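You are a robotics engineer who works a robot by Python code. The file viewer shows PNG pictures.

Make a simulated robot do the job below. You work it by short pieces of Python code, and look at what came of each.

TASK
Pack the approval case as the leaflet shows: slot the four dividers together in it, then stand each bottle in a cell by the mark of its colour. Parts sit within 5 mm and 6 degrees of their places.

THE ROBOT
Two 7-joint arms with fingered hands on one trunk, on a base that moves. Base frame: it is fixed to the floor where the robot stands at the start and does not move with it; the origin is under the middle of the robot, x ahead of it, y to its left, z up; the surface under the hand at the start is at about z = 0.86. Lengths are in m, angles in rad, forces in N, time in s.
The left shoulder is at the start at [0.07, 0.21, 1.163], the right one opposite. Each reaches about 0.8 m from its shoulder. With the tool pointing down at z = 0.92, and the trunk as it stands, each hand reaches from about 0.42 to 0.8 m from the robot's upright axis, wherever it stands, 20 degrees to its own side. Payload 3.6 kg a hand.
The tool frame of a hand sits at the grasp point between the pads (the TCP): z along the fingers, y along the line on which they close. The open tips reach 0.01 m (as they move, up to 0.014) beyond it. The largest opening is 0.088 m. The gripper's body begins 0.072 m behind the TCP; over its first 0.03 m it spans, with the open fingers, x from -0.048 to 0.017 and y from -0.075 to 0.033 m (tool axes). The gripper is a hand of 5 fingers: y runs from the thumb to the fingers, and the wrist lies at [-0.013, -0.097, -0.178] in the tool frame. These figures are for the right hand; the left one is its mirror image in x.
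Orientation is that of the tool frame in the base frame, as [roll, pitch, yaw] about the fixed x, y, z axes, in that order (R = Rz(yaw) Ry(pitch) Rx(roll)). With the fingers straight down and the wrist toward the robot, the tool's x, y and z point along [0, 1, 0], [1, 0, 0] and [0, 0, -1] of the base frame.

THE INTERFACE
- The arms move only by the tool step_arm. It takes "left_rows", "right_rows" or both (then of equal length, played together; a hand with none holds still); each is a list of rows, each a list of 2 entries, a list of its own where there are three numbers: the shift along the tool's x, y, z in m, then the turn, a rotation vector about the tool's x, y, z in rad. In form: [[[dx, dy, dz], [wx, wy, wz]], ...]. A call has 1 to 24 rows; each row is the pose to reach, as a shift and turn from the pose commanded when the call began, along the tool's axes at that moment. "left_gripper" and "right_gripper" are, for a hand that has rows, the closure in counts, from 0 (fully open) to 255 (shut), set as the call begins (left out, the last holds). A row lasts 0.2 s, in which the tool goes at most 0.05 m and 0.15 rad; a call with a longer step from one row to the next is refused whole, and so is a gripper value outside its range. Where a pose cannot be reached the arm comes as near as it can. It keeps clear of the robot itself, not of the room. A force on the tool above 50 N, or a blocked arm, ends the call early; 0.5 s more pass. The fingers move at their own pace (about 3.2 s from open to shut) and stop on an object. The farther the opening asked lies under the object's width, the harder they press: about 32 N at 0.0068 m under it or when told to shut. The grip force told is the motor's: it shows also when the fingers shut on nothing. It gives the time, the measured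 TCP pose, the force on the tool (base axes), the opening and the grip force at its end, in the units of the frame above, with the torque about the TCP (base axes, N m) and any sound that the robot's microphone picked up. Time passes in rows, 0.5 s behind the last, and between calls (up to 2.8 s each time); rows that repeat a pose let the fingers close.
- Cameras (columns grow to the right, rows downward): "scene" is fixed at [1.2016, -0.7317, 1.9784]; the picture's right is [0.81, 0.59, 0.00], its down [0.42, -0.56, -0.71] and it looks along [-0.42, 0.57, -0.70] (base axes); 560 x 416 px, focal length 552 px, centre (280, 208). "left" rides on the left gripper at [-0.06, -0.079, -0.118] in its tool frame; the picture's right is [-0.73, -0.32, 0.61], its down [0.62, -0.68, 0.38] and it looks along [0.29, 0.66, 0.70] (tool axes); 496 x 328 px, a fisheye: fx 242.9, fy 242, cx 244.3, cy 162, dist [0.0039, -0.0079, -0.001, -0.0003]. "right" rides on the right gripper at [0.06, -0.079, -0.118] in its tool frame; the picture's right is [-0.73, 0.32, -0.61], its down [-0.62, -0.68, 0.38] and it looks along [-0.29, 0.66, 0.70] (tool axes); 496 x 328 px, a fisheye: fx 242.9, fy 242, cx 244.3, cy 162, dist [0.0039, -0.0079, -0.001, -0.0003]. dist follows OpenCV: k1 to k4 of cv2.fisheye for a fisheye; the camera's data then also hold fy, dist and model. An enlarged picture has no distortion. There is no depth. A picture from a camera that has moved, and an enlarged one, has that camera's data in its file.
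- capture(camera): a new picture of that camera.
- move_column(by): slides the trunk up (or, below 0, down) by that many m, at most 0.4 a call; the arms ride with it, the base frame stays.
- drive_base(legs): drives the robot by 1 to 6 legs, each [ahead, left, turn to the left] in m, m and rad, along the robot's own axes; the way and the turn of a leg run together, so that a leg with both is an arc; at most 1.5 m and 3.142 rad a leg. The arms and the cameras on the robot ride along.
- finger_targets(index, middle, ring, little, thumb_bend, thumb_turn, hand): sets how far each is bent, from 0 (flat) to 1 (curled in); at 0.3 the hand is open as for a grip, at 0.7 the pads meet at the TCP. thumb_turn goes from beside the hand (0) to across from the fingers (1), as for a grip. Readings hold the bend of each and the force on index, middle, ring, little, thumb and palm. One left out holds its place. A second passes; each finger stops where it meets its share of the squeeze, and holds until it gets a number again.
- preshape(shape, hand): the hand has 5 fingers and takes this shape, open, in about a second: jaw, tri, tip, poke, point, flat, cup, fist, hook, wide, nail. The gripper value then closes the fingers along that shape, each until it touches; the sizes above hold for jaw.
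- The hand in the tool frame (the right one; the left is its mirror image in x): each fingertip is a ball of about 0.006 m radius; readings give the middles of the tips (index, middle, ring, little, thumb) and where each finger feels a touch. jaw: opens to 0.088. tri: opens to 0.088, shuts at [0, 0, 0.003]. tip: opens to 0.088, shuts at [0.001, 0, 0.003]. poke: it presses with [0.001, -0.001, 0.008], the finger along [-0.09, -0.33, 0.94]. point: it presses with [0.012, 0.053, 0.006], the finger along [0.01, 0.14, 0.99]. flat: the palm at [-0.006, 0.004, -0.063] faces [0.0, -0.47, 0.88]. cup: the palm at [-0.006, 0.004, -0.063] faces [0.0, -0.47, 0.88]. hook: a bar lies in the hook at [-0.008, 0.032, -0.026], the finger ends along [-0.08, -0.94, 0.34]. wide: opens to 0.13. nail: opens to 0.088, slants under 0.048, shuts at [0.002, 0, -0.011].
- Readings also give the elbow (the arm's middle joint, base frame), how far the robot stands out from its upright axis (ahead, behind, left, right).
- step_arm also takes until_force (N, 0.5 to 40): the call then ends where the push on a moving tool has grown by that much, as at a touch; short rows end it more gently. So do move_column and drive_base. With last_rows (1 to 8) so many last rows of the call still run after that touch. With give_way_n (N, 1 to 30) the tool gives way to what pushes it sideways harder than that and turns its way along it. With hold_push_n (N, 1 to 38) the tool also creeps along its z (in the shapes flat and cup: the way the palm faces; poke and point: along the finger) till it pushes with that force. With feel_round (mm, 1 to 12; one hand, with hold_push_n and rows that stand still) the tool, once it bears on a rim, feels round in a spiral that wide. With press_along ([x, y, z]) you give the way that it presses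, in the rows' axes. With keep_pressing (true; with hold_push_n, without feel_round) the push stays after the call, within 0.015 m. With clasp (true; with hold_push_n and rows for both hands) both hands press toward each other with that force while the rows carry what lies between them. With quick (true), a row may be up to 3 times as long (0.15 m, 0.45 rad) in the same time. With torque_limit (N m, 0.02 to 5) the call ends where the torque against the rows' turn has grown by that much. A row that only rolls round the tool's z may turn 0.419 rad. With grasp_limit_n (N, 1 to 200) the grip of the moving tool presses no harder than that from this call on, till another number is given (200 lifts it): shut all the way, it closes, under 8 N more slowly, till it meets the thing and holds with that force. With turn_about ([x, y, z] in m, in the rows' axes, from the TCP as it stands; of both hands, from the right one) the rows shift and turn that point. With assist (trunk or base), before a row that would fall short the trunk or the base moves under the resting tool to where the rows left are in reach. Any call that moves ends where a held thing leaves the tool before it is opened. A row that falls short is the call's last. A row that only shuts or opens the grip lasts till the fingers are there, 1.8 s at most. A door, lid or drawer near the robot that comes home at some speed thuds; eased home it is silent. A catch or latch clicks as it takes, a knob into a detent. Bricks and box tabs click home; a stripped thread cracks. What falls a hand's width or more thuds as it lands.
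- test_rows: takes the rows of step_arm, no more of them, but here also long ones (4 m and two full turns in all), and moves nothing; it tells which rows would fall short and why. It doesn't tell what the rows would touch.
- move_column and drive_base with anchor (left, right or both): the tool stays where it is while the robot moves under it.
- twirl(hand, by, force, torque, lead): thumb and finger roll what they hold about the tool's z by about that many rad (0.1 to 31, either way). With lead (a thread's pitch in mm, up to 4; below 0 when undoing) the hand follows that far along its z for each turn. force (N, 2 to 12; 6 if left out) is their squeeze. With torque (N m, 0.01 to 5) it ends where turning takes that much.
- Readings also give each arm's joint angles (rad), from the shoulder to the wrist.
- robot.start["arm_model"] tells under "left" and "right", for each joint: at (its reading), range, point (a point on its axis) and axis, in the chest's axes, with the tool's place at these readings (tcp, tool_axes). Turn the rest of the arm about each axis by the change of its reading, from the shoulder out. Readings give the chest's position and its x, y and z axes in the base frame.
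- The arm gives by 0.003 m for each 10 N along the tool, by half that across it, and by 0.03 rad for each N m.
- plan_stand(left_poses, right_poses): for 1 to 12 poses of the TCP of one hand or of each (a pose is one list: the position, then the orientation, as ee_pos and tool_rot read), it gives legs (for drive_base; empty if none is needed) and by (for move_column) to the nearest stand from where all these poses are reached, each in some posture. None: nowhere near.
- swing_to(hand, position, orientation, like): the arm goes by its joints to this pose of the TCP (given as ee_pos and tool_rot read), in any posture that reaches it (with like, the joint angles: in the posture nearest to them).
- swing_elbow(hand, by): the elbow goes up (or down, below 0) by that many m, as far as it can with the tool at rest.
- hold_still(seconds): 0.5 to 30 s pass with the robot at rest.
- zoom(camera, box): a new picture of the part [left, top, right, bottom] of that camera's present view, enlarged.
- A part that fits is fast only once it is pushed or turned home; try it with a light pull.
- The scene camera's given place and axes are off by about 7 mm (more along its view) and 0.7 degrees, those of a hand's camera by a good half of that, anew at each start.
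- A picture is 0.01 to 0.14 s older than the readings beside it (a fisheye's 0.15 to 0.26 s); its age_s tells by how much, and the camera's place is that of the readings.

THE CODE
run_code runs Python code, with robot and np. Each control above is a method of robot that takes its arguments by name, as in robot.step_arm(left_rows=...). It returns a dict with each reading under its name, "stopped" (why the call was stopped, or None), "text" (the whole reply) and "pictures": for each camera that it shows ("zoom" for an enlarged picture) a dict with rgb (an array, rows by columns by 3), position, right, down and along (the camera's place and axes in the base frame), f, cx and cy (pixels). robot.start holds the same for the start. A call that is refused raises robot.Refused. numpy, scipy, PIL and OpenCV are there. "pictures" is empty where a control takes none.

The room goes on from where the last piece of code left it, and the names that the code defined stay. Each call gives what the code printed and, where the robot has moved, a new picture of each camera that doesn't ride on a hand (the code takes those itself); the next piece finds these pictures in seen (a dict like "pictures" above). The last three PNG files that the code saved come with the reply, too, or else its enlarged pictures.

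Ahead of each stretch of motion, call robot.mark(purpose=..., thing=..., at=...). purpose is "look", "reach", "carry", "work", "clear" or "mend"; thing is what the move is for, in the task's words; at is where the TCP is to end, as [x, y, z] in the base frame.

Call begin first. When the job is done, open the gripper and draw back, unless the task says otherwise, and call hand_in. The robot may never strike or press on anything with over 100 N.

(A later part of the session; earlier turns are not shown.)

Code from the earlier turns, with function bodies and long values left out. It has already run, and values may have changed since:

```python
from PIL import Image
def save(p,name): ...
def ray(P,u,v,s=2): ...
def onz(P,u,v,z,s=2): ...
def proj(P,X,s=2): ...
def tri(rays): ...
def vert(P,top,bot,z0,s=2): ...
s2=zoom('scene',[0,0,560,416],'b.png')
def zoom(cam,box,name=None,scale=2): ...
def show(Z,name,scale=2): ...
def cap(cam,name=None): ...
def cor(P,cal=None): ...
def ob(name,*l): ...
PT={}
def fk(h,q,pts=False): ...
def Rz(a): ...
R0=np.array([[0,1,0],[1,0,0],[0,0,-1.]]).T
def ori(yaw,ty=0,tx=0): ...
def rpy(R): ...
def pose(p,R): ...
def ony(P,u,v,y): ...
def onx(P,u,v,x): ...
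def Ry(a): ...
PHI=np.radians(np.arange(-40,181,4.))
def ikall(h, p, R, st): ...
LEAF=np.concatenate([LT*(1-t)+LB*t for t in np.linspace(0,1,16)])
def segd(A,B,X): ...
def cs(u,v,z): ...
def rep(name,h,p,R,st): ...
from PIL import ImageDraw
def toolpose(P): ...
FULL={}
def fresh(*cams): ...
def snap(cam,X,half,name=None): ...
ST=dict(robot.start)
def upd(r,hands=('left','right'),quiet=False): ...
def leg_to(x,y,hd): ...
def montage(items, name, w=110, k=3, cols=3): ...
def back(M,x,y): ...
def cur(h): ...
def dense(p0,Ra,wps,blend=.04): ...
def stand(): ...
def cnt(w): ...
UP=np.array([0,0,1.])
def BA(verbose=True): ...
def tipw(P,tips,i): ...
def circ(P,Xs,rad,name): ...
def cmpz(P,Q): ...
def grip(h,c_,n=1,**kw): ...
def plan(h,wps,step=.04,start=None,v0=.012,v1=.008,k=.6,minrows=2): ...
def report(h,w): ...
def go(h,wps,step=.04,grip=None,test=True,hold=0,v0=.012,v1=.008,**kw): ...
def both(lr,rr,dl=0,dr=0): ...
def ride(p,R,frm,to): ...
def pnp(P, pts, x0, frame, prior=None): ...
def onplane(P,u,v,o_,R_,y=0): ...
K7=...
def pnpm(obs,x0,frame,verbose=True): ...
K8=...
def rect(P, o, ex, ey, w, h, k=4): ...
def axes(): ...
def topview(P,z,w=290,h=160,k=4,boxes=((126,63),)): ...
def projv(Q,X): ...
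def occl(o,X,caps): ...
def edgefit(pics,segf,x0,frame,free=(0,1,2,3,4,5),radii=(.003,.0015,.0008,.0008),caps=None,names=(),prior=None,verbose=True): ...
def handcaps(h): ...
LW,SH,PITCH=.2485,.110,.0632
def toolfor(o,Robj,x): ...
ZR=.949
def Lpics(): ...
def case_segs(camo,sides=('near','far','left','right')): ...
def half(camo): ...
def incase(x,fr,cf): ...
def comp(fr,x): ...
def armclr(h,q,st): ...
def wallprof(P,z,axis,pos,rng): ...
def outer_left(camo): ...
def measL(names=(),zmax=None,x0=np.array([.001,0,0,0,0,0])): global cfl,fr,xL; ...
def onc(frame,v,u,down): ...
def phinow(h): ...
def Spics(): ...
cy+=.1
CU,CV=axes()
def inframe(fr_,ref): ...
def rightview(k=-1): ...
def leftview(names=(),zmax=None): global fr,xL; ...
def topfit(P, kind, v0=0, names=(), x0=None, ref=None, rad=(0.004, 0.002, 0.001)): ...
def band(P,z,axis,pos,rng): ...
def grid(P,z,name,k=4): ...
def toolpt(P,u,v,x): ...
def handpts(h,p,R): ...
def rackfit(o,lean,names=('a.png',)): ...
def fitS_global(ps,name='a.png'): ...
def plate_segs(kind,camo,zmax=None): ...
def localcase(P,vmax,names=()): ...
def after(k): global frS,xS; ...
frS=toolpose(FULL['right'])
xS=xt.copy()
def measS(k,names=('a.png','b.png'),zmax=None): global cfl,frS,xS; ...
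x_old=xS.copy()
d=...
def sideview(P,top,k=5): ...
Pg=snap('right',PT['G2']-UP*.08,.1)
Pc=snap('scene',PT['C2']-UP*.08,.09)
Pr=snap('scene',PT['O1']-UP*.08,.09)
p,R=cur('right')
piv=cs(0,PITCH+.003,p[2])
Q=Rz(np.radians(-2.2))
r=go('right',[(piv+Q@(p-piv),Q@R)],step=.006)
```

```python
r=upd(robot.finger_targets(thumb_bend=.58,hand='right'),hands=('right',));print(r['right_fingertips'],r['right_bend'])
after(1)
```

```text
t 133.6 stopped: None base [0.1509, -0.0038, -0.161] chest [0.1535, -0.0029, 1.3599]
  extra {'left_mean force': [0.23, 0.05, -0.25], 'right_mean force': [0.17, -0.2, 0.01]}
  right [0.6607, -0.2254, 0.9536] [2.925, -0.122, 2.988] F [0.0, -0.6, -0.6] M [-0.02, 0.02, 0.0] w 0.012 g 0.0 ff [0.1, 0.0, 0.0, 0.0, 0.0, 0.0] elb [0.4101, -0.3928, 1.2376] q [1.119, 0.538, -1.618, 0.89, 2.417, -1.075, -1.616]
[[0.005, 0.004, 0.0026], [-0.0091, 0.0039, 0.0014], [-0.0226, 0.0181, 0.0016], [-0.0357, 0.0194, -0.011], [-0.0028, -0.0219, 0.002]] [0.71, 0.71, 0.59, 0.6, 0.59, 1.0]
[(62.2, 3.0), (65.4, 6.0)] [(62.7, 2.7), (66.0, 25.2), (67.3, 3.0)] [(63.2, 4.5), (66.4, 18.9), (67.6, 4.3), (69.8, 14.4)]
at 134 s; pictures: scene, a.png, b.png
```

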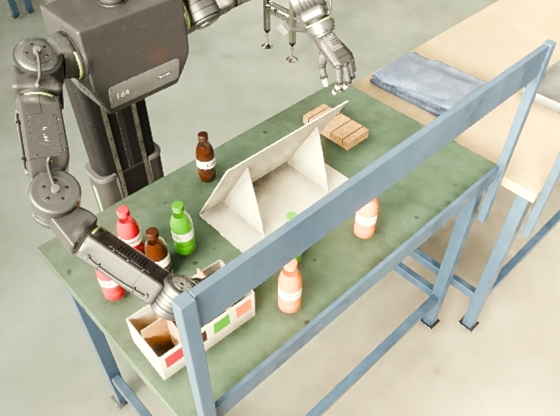

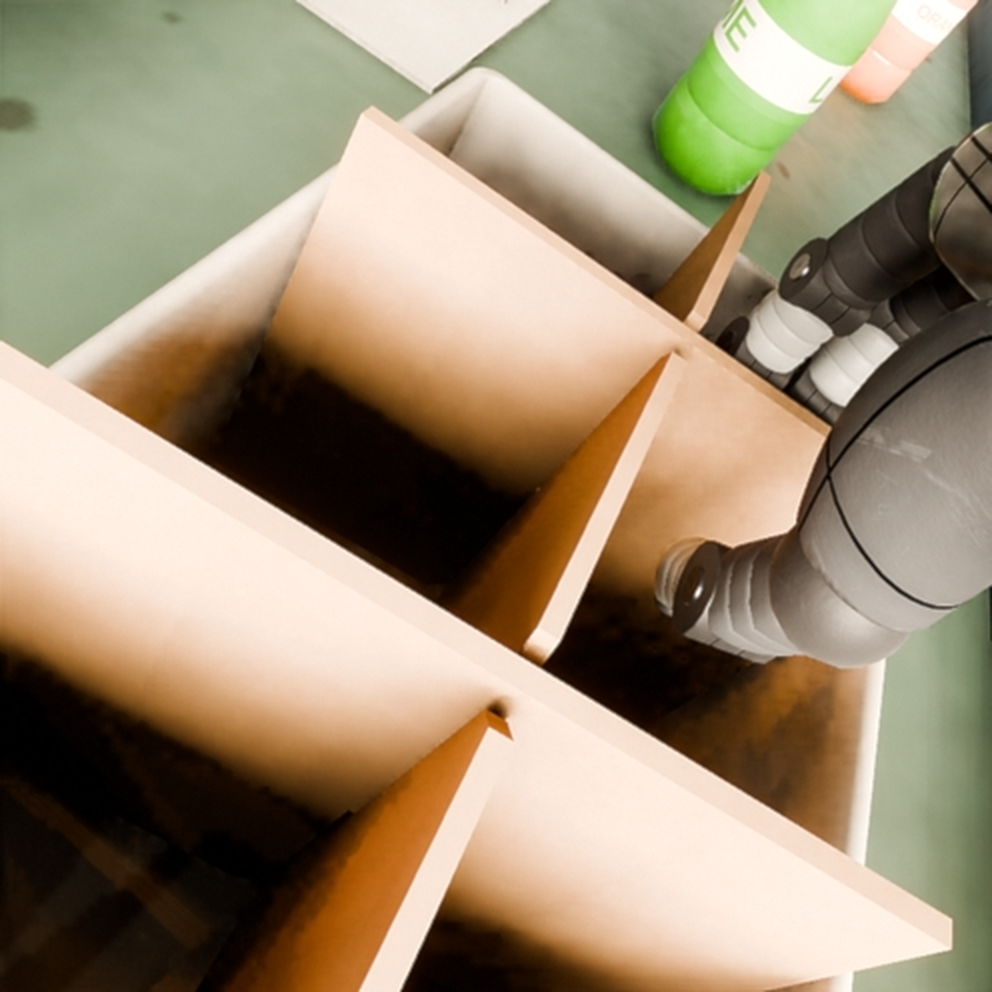

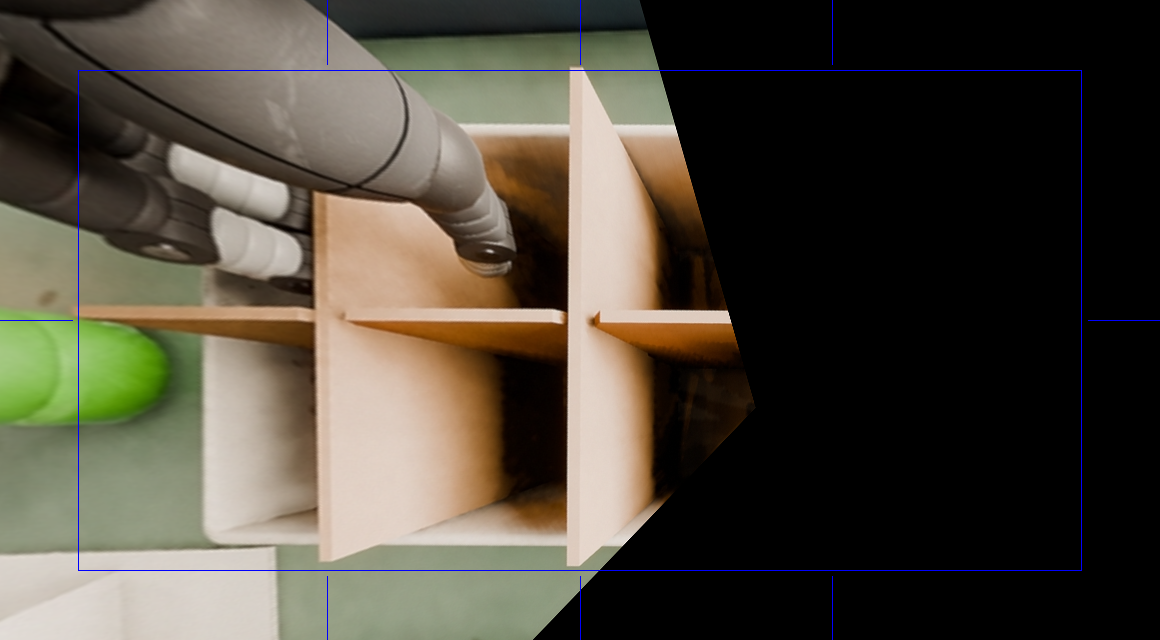

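```python
BOT={n:PT[n].copy() for n in ('O1','O2','G1','G2','C1','C2','R1','R2')}
for n in BOT: BOT[n][2]=1.0262
BOT['G2'][0]+=.001
ZG_=1.0185
cy-=.4;CC=cs(0,.0005,0)[:2];cf=(cs(0,0,ZR),ori(cy));CU,CV=axes()
COL={'O':.0953,'G':.0316,'C':-.0316,'R':-.0953}
def at(n,z): return np.array([*BOT[n][:2],z])
def rep2(name,h,p,R,st,phis=(70,85,100)):
    rep(name,h,p,R,st);r_=ikall(h,p,R,st)
    if r_ is not None: print('      clr',[round(float(armclr(h,r_['q'][np.argmin(abs(np.degrees(PHI)-f))],st)),3) for f in phis],'hand',np.linalg.norm(handpts(h,np.array(p),R)[:,None]-LEAF[None],axis=2).min(1).round(3))
s_=stand()
for z in (ZG_,1.16):
    rep2('O1','right',at('O1',z),ori(20),s_);rep2('G2','right',at('G2',z),ori(78),s_);rep2('G1','right',at('G1',z),ori(78),s_)
    rep2('O2','left',at('O2',z),ori(-20),s_)
    rep2('Ofar L','left',cs(.032,.095,z),ori(cy-10),s_);rep2('Onear L','left',cs(-.032,.095,z),ori(cy-10),s_)
    rep('Onear R','right',cs(-.032,.095,z),ori(20),s_);rep('Gfar R','right',cs(.032,.032,z),ori(cy+90),s_)
S2=cor(s2);print('beam',[ (z,onz(S2,385,588,z),onz(S2,1090,92,z)) for z in (1.27,1.285,1.30)])
Pb=K7['L1'];print('beam lower near edge from left cam',[onz(cor(Pb),200,415,z) for z in (1.17,1.19,1.21)])
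Pb=K8['Rb'];print('from right cam',[onz(cor(Pb),905,510,z) for z in (1.17,1.19)])
```

```text
O1         d=0.52 mg 0.69 | phi -16..144 Ez 1.13..1.39 clr 0.116
      clr [0.192, 0.195, 0.195] hand [0.262 0.286 0.251 0.208 0.195 0.142]
G2         d=0.53 mg 0.54 | phi 24..132 Ez 1.16..1.36 clr 0.118
      clr [0.153, 0.153, 0.153] hand [0.174 0.178 0.158 0.152 0.167 0.078]
G1         d=0.29 mg 0.20 | phi 48..124 Ez 1.12..1.39 clr 0.221
      clr [0.181, 0.18, 0.18] hand [0.102 0.072 0.107 0.17  0.221 0.218]
O2         d=0.47 mg 0.79 | phi 8..132 Ez 1.10..1.39 clr 0.033
      clr [0.073, 0.094, 0.112] hand [0.229 0.25  0.209 0.153 0.132 0.116]
Ofar L     d=0.51 mg 0.39 | phi -4..148 Ez 1.12..1.40 clr 0.045
      clr [0.081, 0.107, 0.122] hand [0.24  0.253 0.213 0.162 0.146 0.193]
Onear L    d=0.46 mg 0.36 | phi 68..152 Ez 1.21..1.43 clr 0.076
      clr [0.071, 0.09, 0.105] hand [0.195 0.204 0.163 0.122 0.123 0.175]
Onear R    d=0.38 mg 0.54 | phi 32..132 Ez 1.09..1.41 clr 0.206
Gfar R     d=0.52 mg 0.54 | phi 56..128 Ez 1.19..1.37 clr 0.343
O1         d=0.50 mg 0.62 | phi 48..148 Ez 1.24..1.49 clr 0.249
      clr [0.264, 0.264, 0.264] hand [0.243 0.279 0.271 0.262 0.28  0.209]
G2         d=0.51 mg 0.58 | phi 52..136 Ez 1.25..1.46 clr 0.222
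      clr [0.228, 0.228, 0.228] hand [0.144 0.166 0.187 0.22  0.261 0.172]
G1         d=0.25 NO; best [ 0.81  0.88 -0.85  2.5   1.43 -1.34 -0.12]
      clr [0.247, 0.247, 0.247] hand [0.132 0.109 0.159 0.234 0.299 0.273]
O2         d=0.44 mg 0.59 | phi 52..120 Ez 1.22..1.45 clr 0.150
      clr [0.175, 0.209, 0.223] hand [0.207 0.242 0.232 0.221 0.241 0.192]
Ofar L     d=0.48 mg 0.40 | phi 84..164 Ez 1.33..1.52 clr 0.206
      clr [0.16, 0.207, 0.23] hand [0.219 0.244 0.235 0.228 0.249 0.247]
Onear L    d=0.43 mg 0.39 | phi 96..168 Ez 1.37..1.55 clr 0.224
      clr [0.149, 0.204, 0.206] hand [0.172 0.193 0.191 0.201 0.236 0.232]
Onear R    d=0.34 mg 0.39 | phi 68..132 Ez 1.26..1.51 clr 0.288
Gfar R     d=0.49 mg 0.41 | phi 72..128 Ez 1.29..1.46 clr 0.401
beam [(1.27, array([ 0.7926, -0.411 ,  1.27  ]), array([0.9783, 0.7026, 1.27  ])), (1.285, array([ 0.8013, -0.4179,  1.285 ]), array([0.9831, 0.6724, 1.285 ])), (1.3, array([ 0.81  , -0.4248,  1.3   ]), array([0.9879, 0.6422, 1.3   ]))]
beam lower near edge from left cam [array([ 0.9675, -0.042 ,  1.17  ]), array([ 0.9095, -0.    ,  1.19  ]), array([0.8515, 0.0419, 1.21  ])]
from right cam [array([0.8039, 0.2392, 1.17  ]), array([0.7721, 0.1706, 1.19  ])]
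at 134 s; pictures: none, as the robot has not moved
```

```python
RC,RB,BH=.01475,.0277,.166
def bottle_segs(camo,body=True,zmax=.152):
    S=[];a0=np.arctan2(camo[1],camo[0]);rho=np.hypot(*camo[:2])
    def arc(r,z,a1,a2,n):
        for a_ in np.linspace(a1,a2,n):
            c_=np.array([r*np.cos(a_),r*np.sin(a_),z]);t=np.array([-np.sin(a_),np.cos(a_),0])*.0025;S.append((c_-t,c_+t))
    def side(r,z1,z2):
        al=np.arccos(min(1,r/rho))
        for s_ in (-1,1): S.append((np.array([r*np.cos(a0+s_*al),r*np.sin(a0+s_*al),z1]),np.array([r*np.cos(a0+s_*al),r*np.sin(a0+s_*al),z2])))
        return al
    al=side(RC,0,.017);arc(RC-.0003,.0003,a0+al,a0+2*np.pi-al,16)
    if body:
        al=side(RB,.075,zmax)
    return S
def capfit(h,top,name='a.png'):
    fresh('left','right');P=snap(h,top-UP*.01,.035);ref=(top,R0)
    x=edgefit([P],lambda c_:bottle_segs(c_,False),np.zeros(6),ref,free=(0,1),radii=(.004,.002,.001),names=(name,),verbose=False)
    o=comp(ref,x)[0];p,R=toolpose(P);print('  cap',o,'in tool mm',np.round(R.T@(o-p)*1000,1));return o
p,R=cur('right')
g=at('O1',ZG_);Rg=ori(25)
robot.mark(purpose='reach',thing='orange bottle',at=[float(x) for x in g])
r=go('right',[(p+CV*.006+UP*.003,R,.002),(p+CV*.006+UP*.115,R,.06),(g+UP*.065,Rg,.03),(g,Rg)],grip=cnt(.052),v0=.004)
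o=capfit('right',BOT['O1'])
P=snap('right',cs(0,0,.96),.15,'b.png')
fresh('scene');x=snap('scene',cs(0,0,.95),.16,'c.png')
```

```text
t 137.4 stopped: None base [0.1509, -0.0038, -0.161] chest [0.1535, -0.0019, 1.3594]
  extra {"right joints allow a turn about the tool's z of": [1.745, 0.0]}
  right [0.7613, -0.1011, 1.019] [-3.141, 0.003, 2.004] F [-0.1, -0.5, 0.3] M [-0.02, 0.01, -0.04] w 0.0506 g 0.1 ff [0.1, 0.1, 0.0, 0.1, 0.0, 0.0] elb [0.4769, -0.3093, 1.3454] q [1.576, 0.213, -2.162, 1.232, 1.285, -0.454, 0.752]
   right at [ 0.7609 -0.1008  1.0205] err mm [-2.1  1.   2. ] deg [-0.15 -0.2  -0.17]
  cap [ 0.763  -0.1018  1.0262] in tool mm [-1.8  1.5 -5.7]
at 137 s; pictures: scene, a.png, b.png, c.png
```

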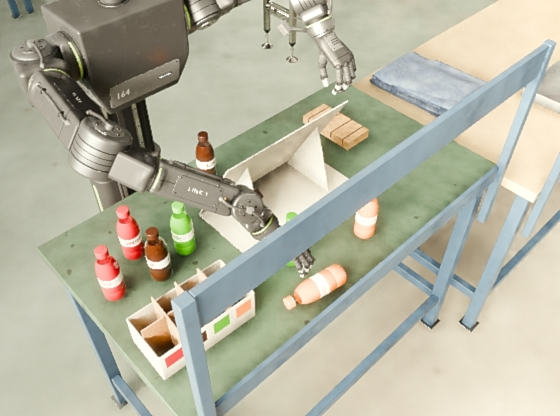

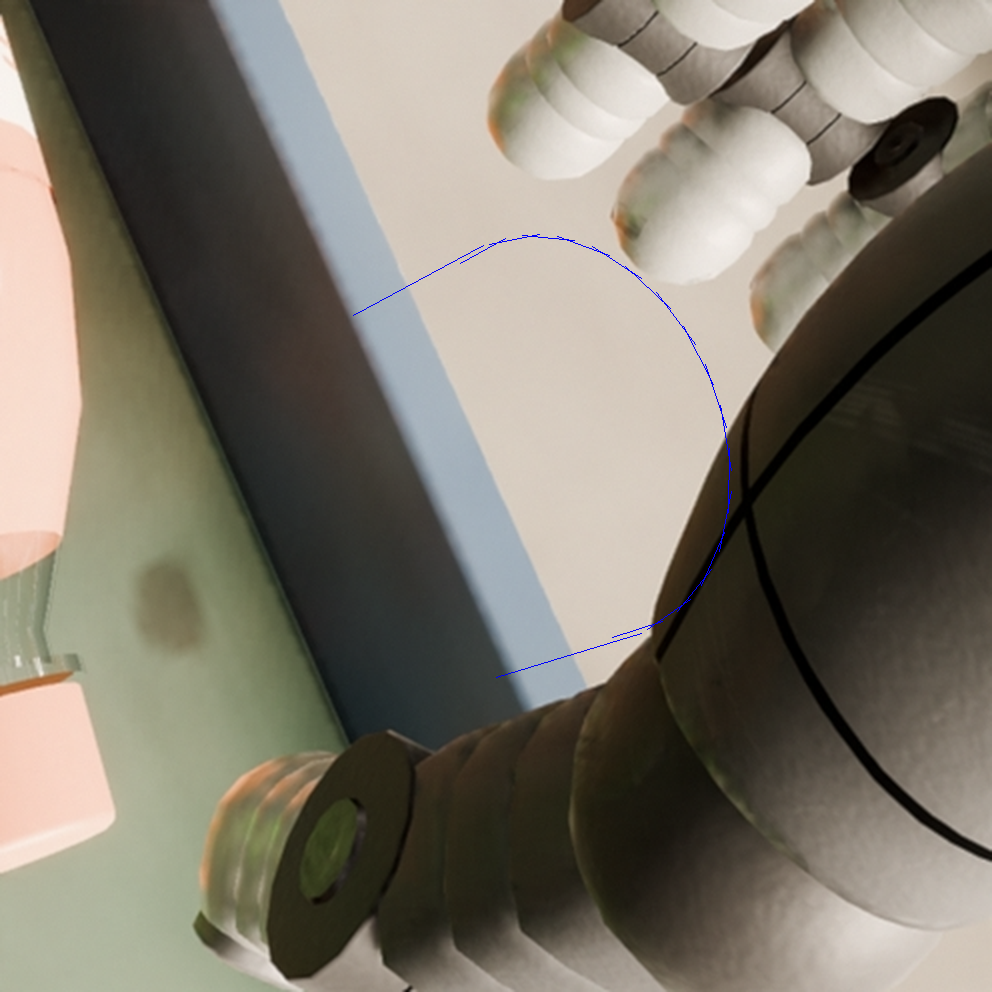

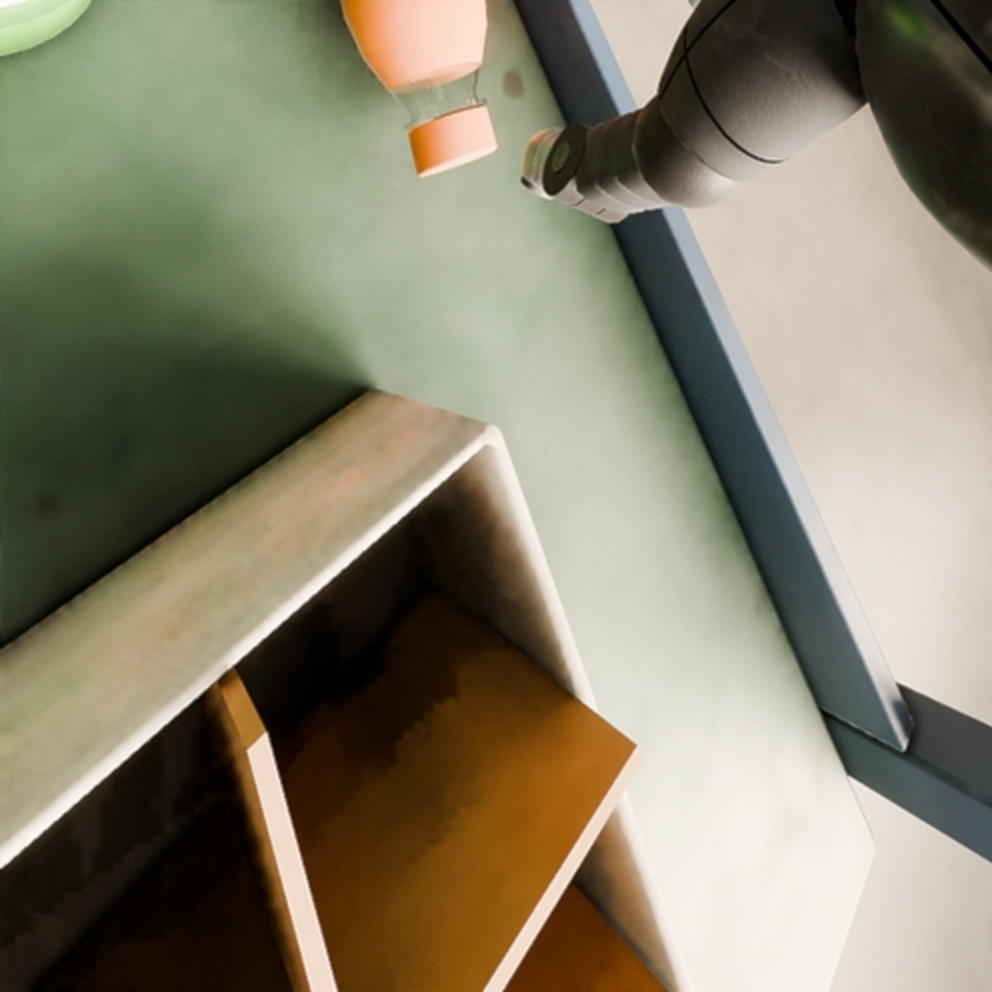

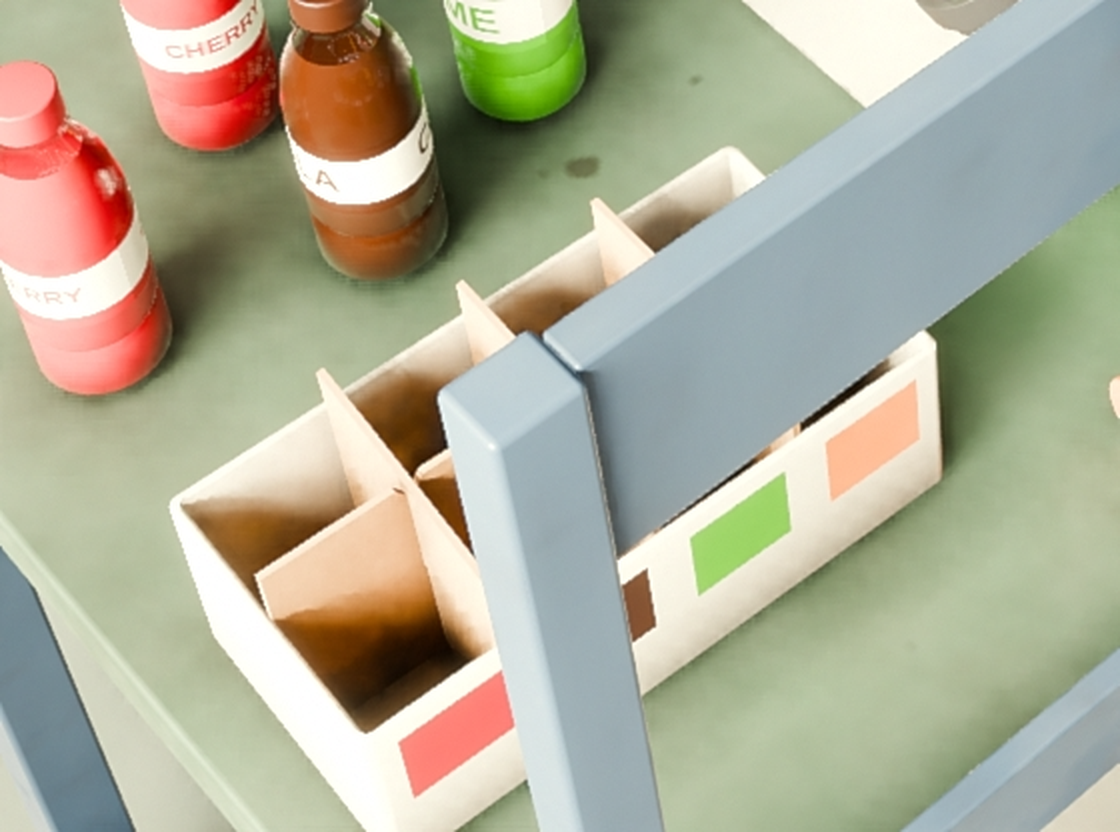

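```python
import inspect
fresh('scene','left','right')
show(FULL['scene'],'a.png',2);show(FULL['right'],'b.png',2);show(FULL['left'],'c.png',2)
```

```text
at 137 s; pictures: a.png, b.png, c.png
```

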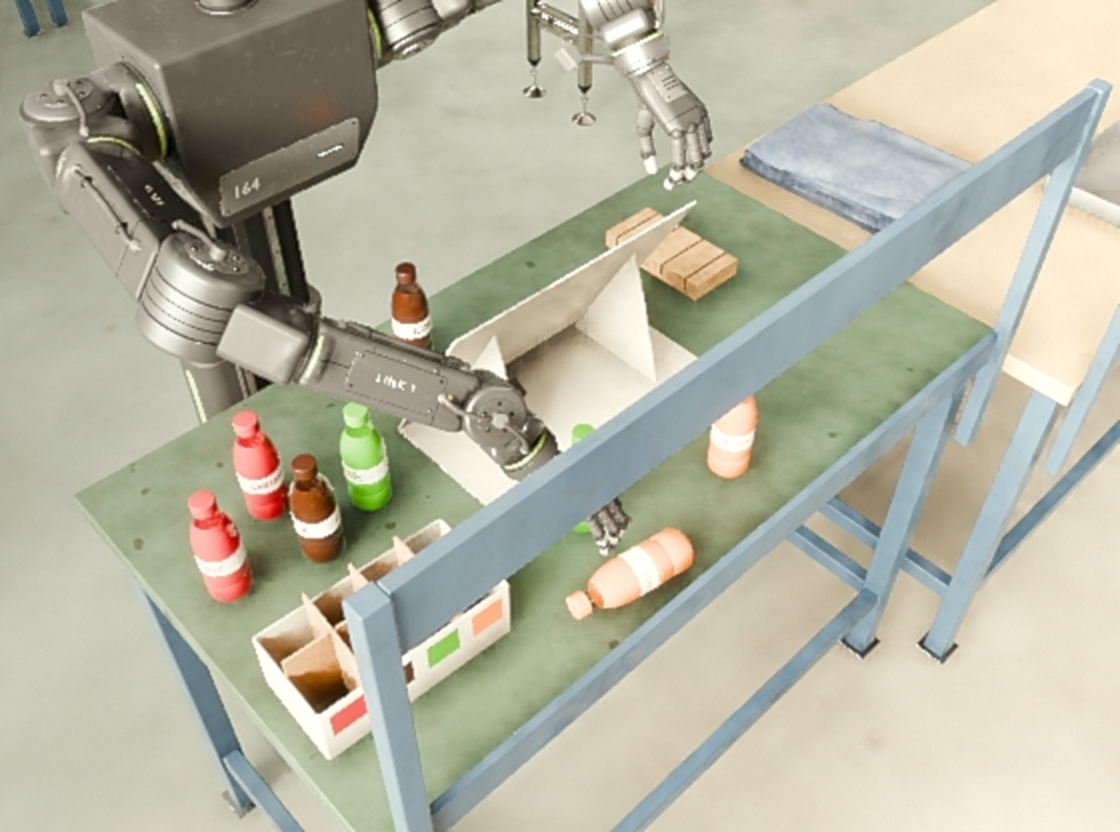

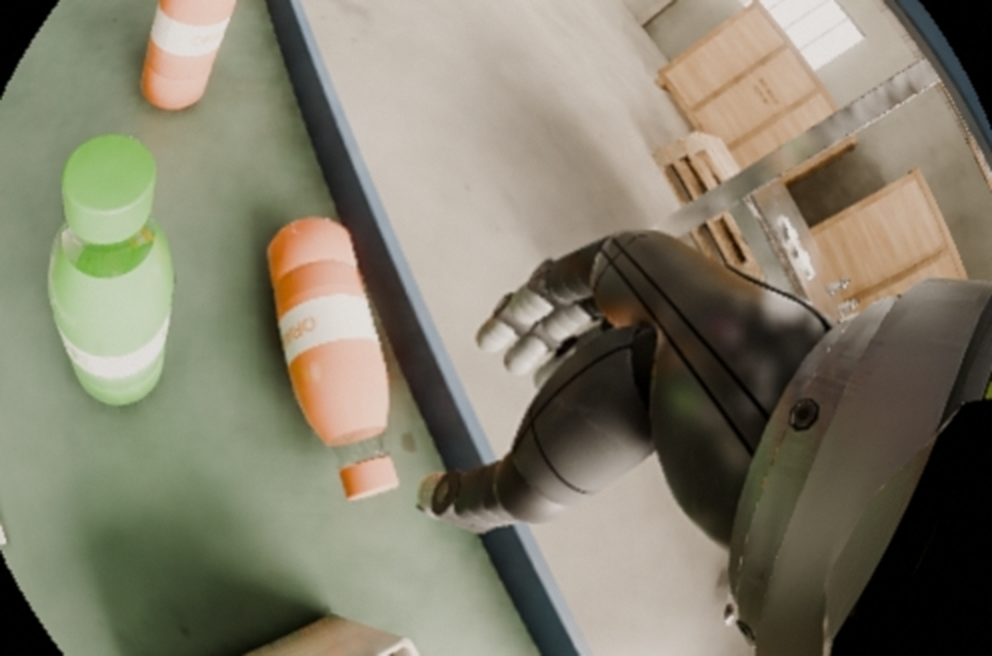

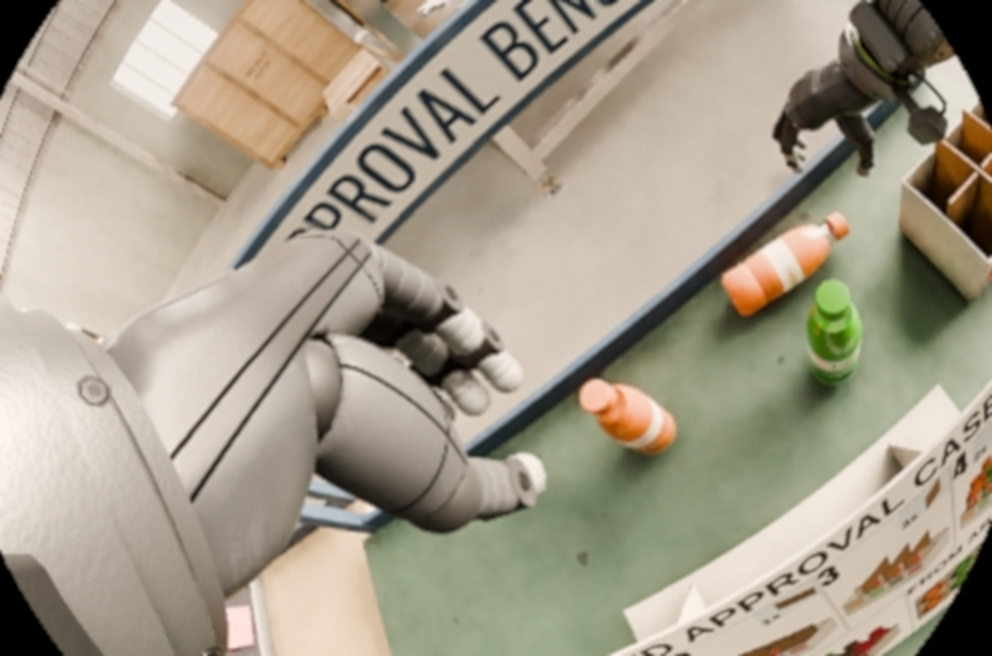

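```python
S=cor(FULL['scene']);Rr=cor(FULL['right']);L=cor(FULL['left'])
print(tri([ray(S,579,604),ray(Rr,369,477),ray(L,837,226)]))
print(tri([ray(S,648,570),ray(Rr,329,335),ray(L,783,266)]))
print(ST['right_fingertips']);p,R=cur('right');print((np.array(ST['right_fingertips'])-p)@R)
X=np.array([.79,-.03,.888])
Ps=[snap('scene',X,.11,'a.png'),snap('right',X,.12,'b.png'),snap('left',X,.12,'c.png')]
print([k for k in ST])
```

```text
(array([ 0.7718, -0.114 ,  0.89  ]), [0.0003, 0.0016, 0.0015])
(array([ 0.8021, -0.0285,  0.8868]), [0.0099, 0.0028, 0.0078])
[[0.0047, 0.0318, 0.0039], [-0.0087, 0.0315, 0.0023], [-0.0233, 0.0317, 0.001], [-0.0349, 0.0334, -0.0104], [0.0002, -0.0321, 0.0024]]
[[ 0.4418 -0.6327  1.0136]
 [ 0.4472 -0.645   1.0151]
 [ 0.4535 -0.6582  1.0164]
 [ 0.46   -0.668   1.0277]
 [ 0.3857 -0.6637  1.0152]]
['stopped', 'text', 'time', 'left_ee_pos', 'left_tool_rot', 'left_force', 'left_moment', 'left_width', 'left_grasp_force', 'left_shape', 'left_bend', 'left_finger forces', 'left_fingertips', 'left_joint angles', 'left_elbow', 'right_ee_pos', 'right_tool_rot', 'right_force', 'right_moment', 'right_width', 'right_grasp_force', 'right_shape', 'right_bend', 'right_finger forces', 'right_fingertips', 'right_joint angles', 'right_elbow', 'trunk travel left (down, up)', 'robot x, y, heading', 'stands out', 'chest position', 'chest axes', 'pictures', 'arm_model', "right joints allow a turn about the tool's z of", 'left_mean force', 'right_mean force', 'right_touch', "left joints allow a turn about the tool's z of", 'left_touch', 'stopped in row 10 (left hand)', 'stopped in row 19 (right hand)', 'stopped in row 18 (right hand)']
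at 137 s; pictures: a.png, b.png, c.png
```

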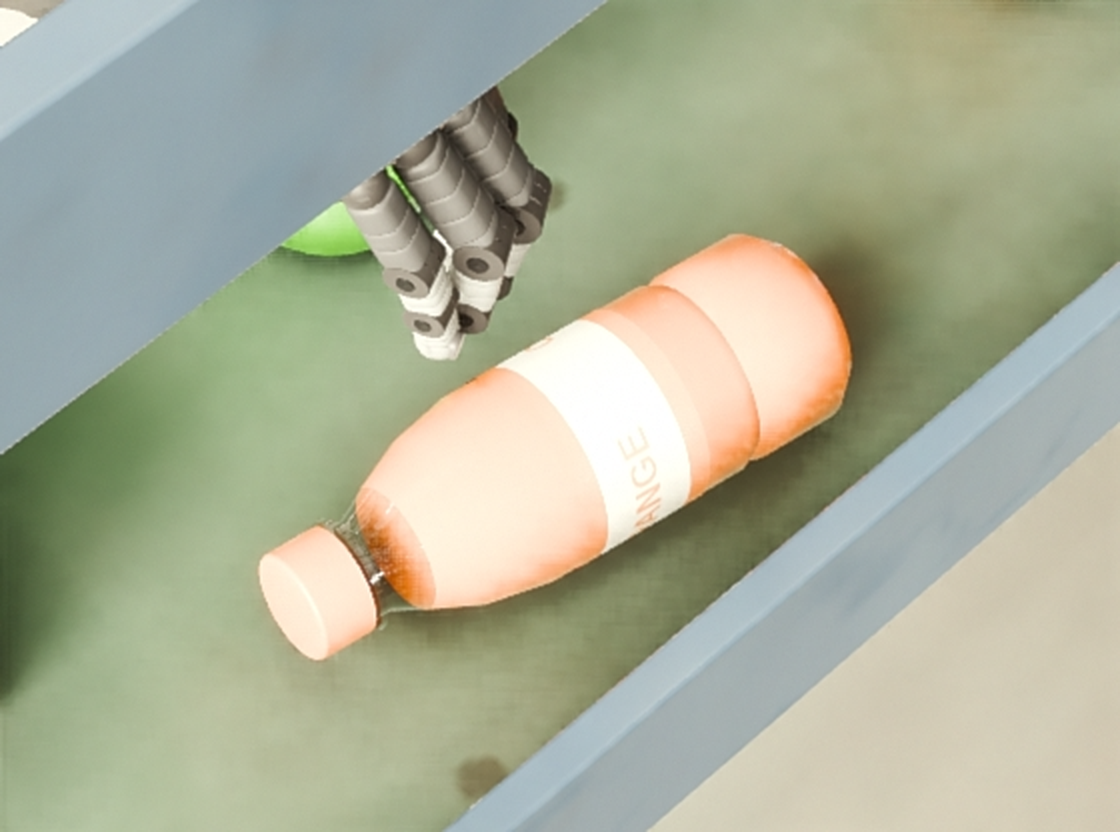

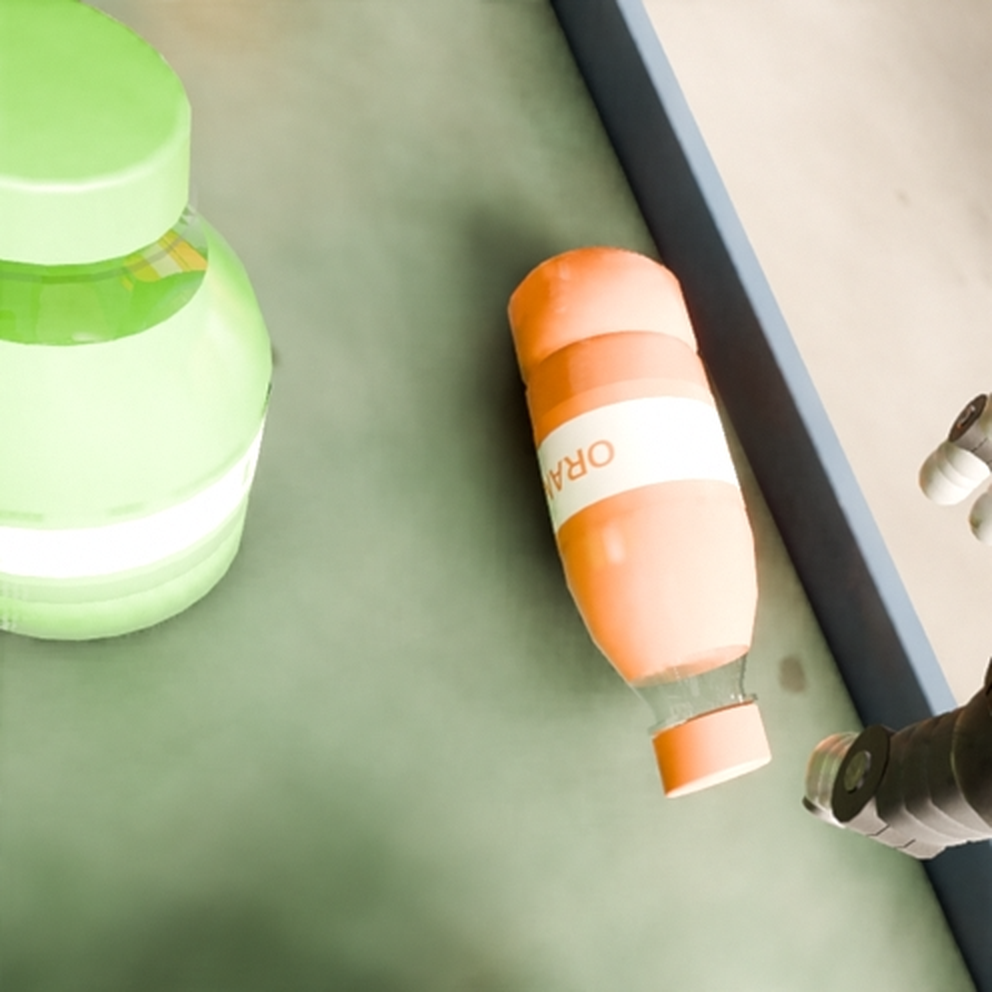

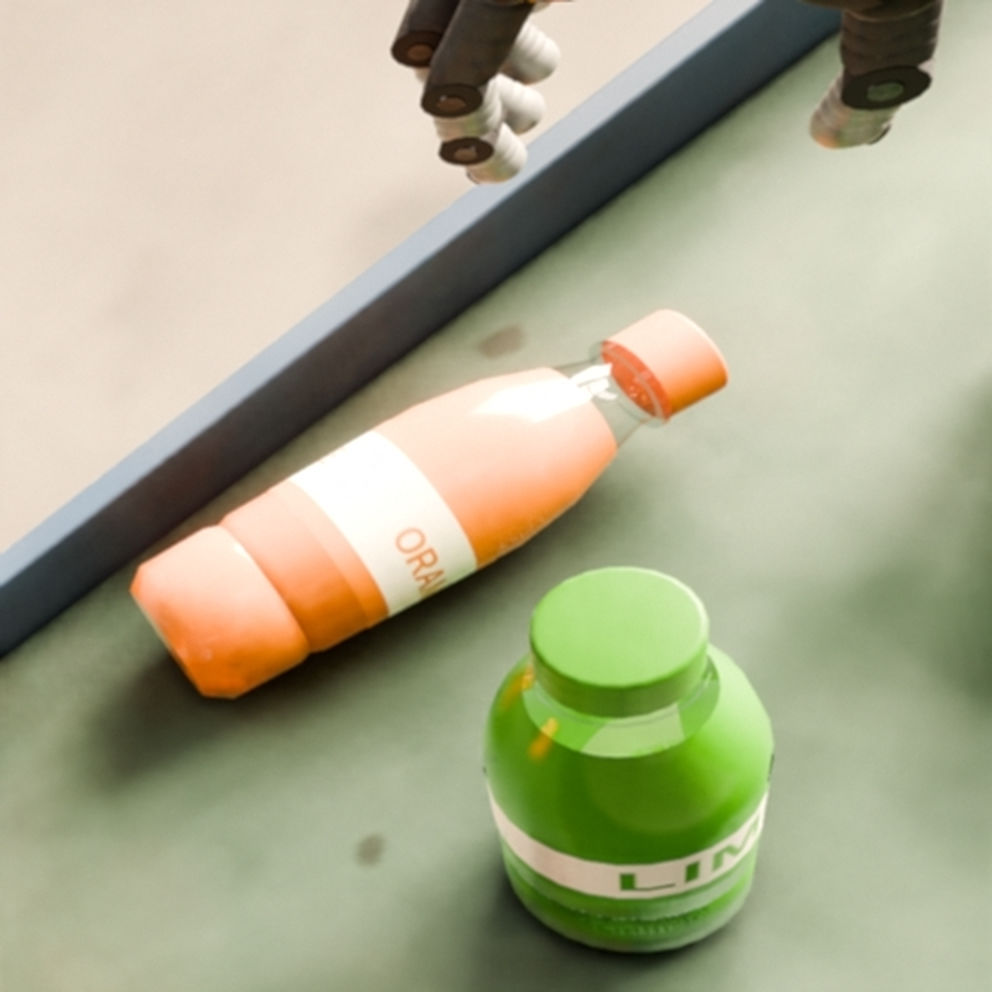

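```python
def frame_from_axis(a):
    z=np.array(a,float);z/=np.linalg.norm(z);y=np.cross(z,UP);y/=np.linalg.norm(y);x=np.cross(y,z);return np.array([x,y,z]).T
ax=np.array([.32,.947,0]);ref=(np.array([.7718,-.114,.8878])-.0085*ax,frame_from_axis(ax))
x=edgefit(Ps,lambda c_:bottle_segs(c_,True),np.zeros(6),ref,free=(0,1,2,3,4),radii=(.006,.004,.002,.001),names=(None,'a.png',None))
O1=comp(ref,x);print(O1[0],O1[1][:,2],np.degrees(np.arctan2(O1[1][1,2],O1[1][0,2])),O1[0]+BH*O1[1][:,2])
for n in ('G2','O2'):
    top=np.array(BOT[n]);Pg=[snap(c_,top-UP*.07,.1) for c_ in ('right','left')]
    x=edgefit(Pg,lambda c_:bottle_segs(c_,True),np.zeros(6),(top,R0),free=(0,1,2,3,4),radii=(.004,.002,.001),names=('b.png' if n=='G2' else None,None))
    print(n,top,comp((top,R0),x)[0])
P0=dict(robot.start['pictures']['scene']);P0['cam']='scene'
im=Image.fromarray(P0['rgb']).resize((1120,832),Image.LANCZOS);d=ImageDraw.Draw(im)
for n in BOT:
    d.line([tuple(proj(cor(P0),at(n,z))) for z in (.86,1.026)],fill=(0,0,255))
im.save('c.png')
print(RC,RB,BH)
```

```text
fit mm [ 1.8  0.9 -0.3] deg [ 0.55 -0.26  0.  ] n [123, 114, 62] med res 0.21
[ 0.7699 -0.1227  0.8896] [ 0.311   0.9504 -0.0045] 71.87893366214493 [0.8215 0.0351 0.8889]
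fit mm [-0.2  0.4  0.4] deg [ 0.02 -0.18  0.  ] n [124, 120] med res 0.16
G2 [0.682  0.0145 1.0262] [0.6824 0.0143 1.0258]
fit mm [4.6 4.8 0.7] deg [-0.27  0.25  0.  ] n [110, 122] med res 0.11
O2 [0.7801 0.2065 1.0262] [0.7848 0.2111 1.0255]
0.01475 0.0277 0.166
at 137 s; pictures: a.png, b.png, c.png
```

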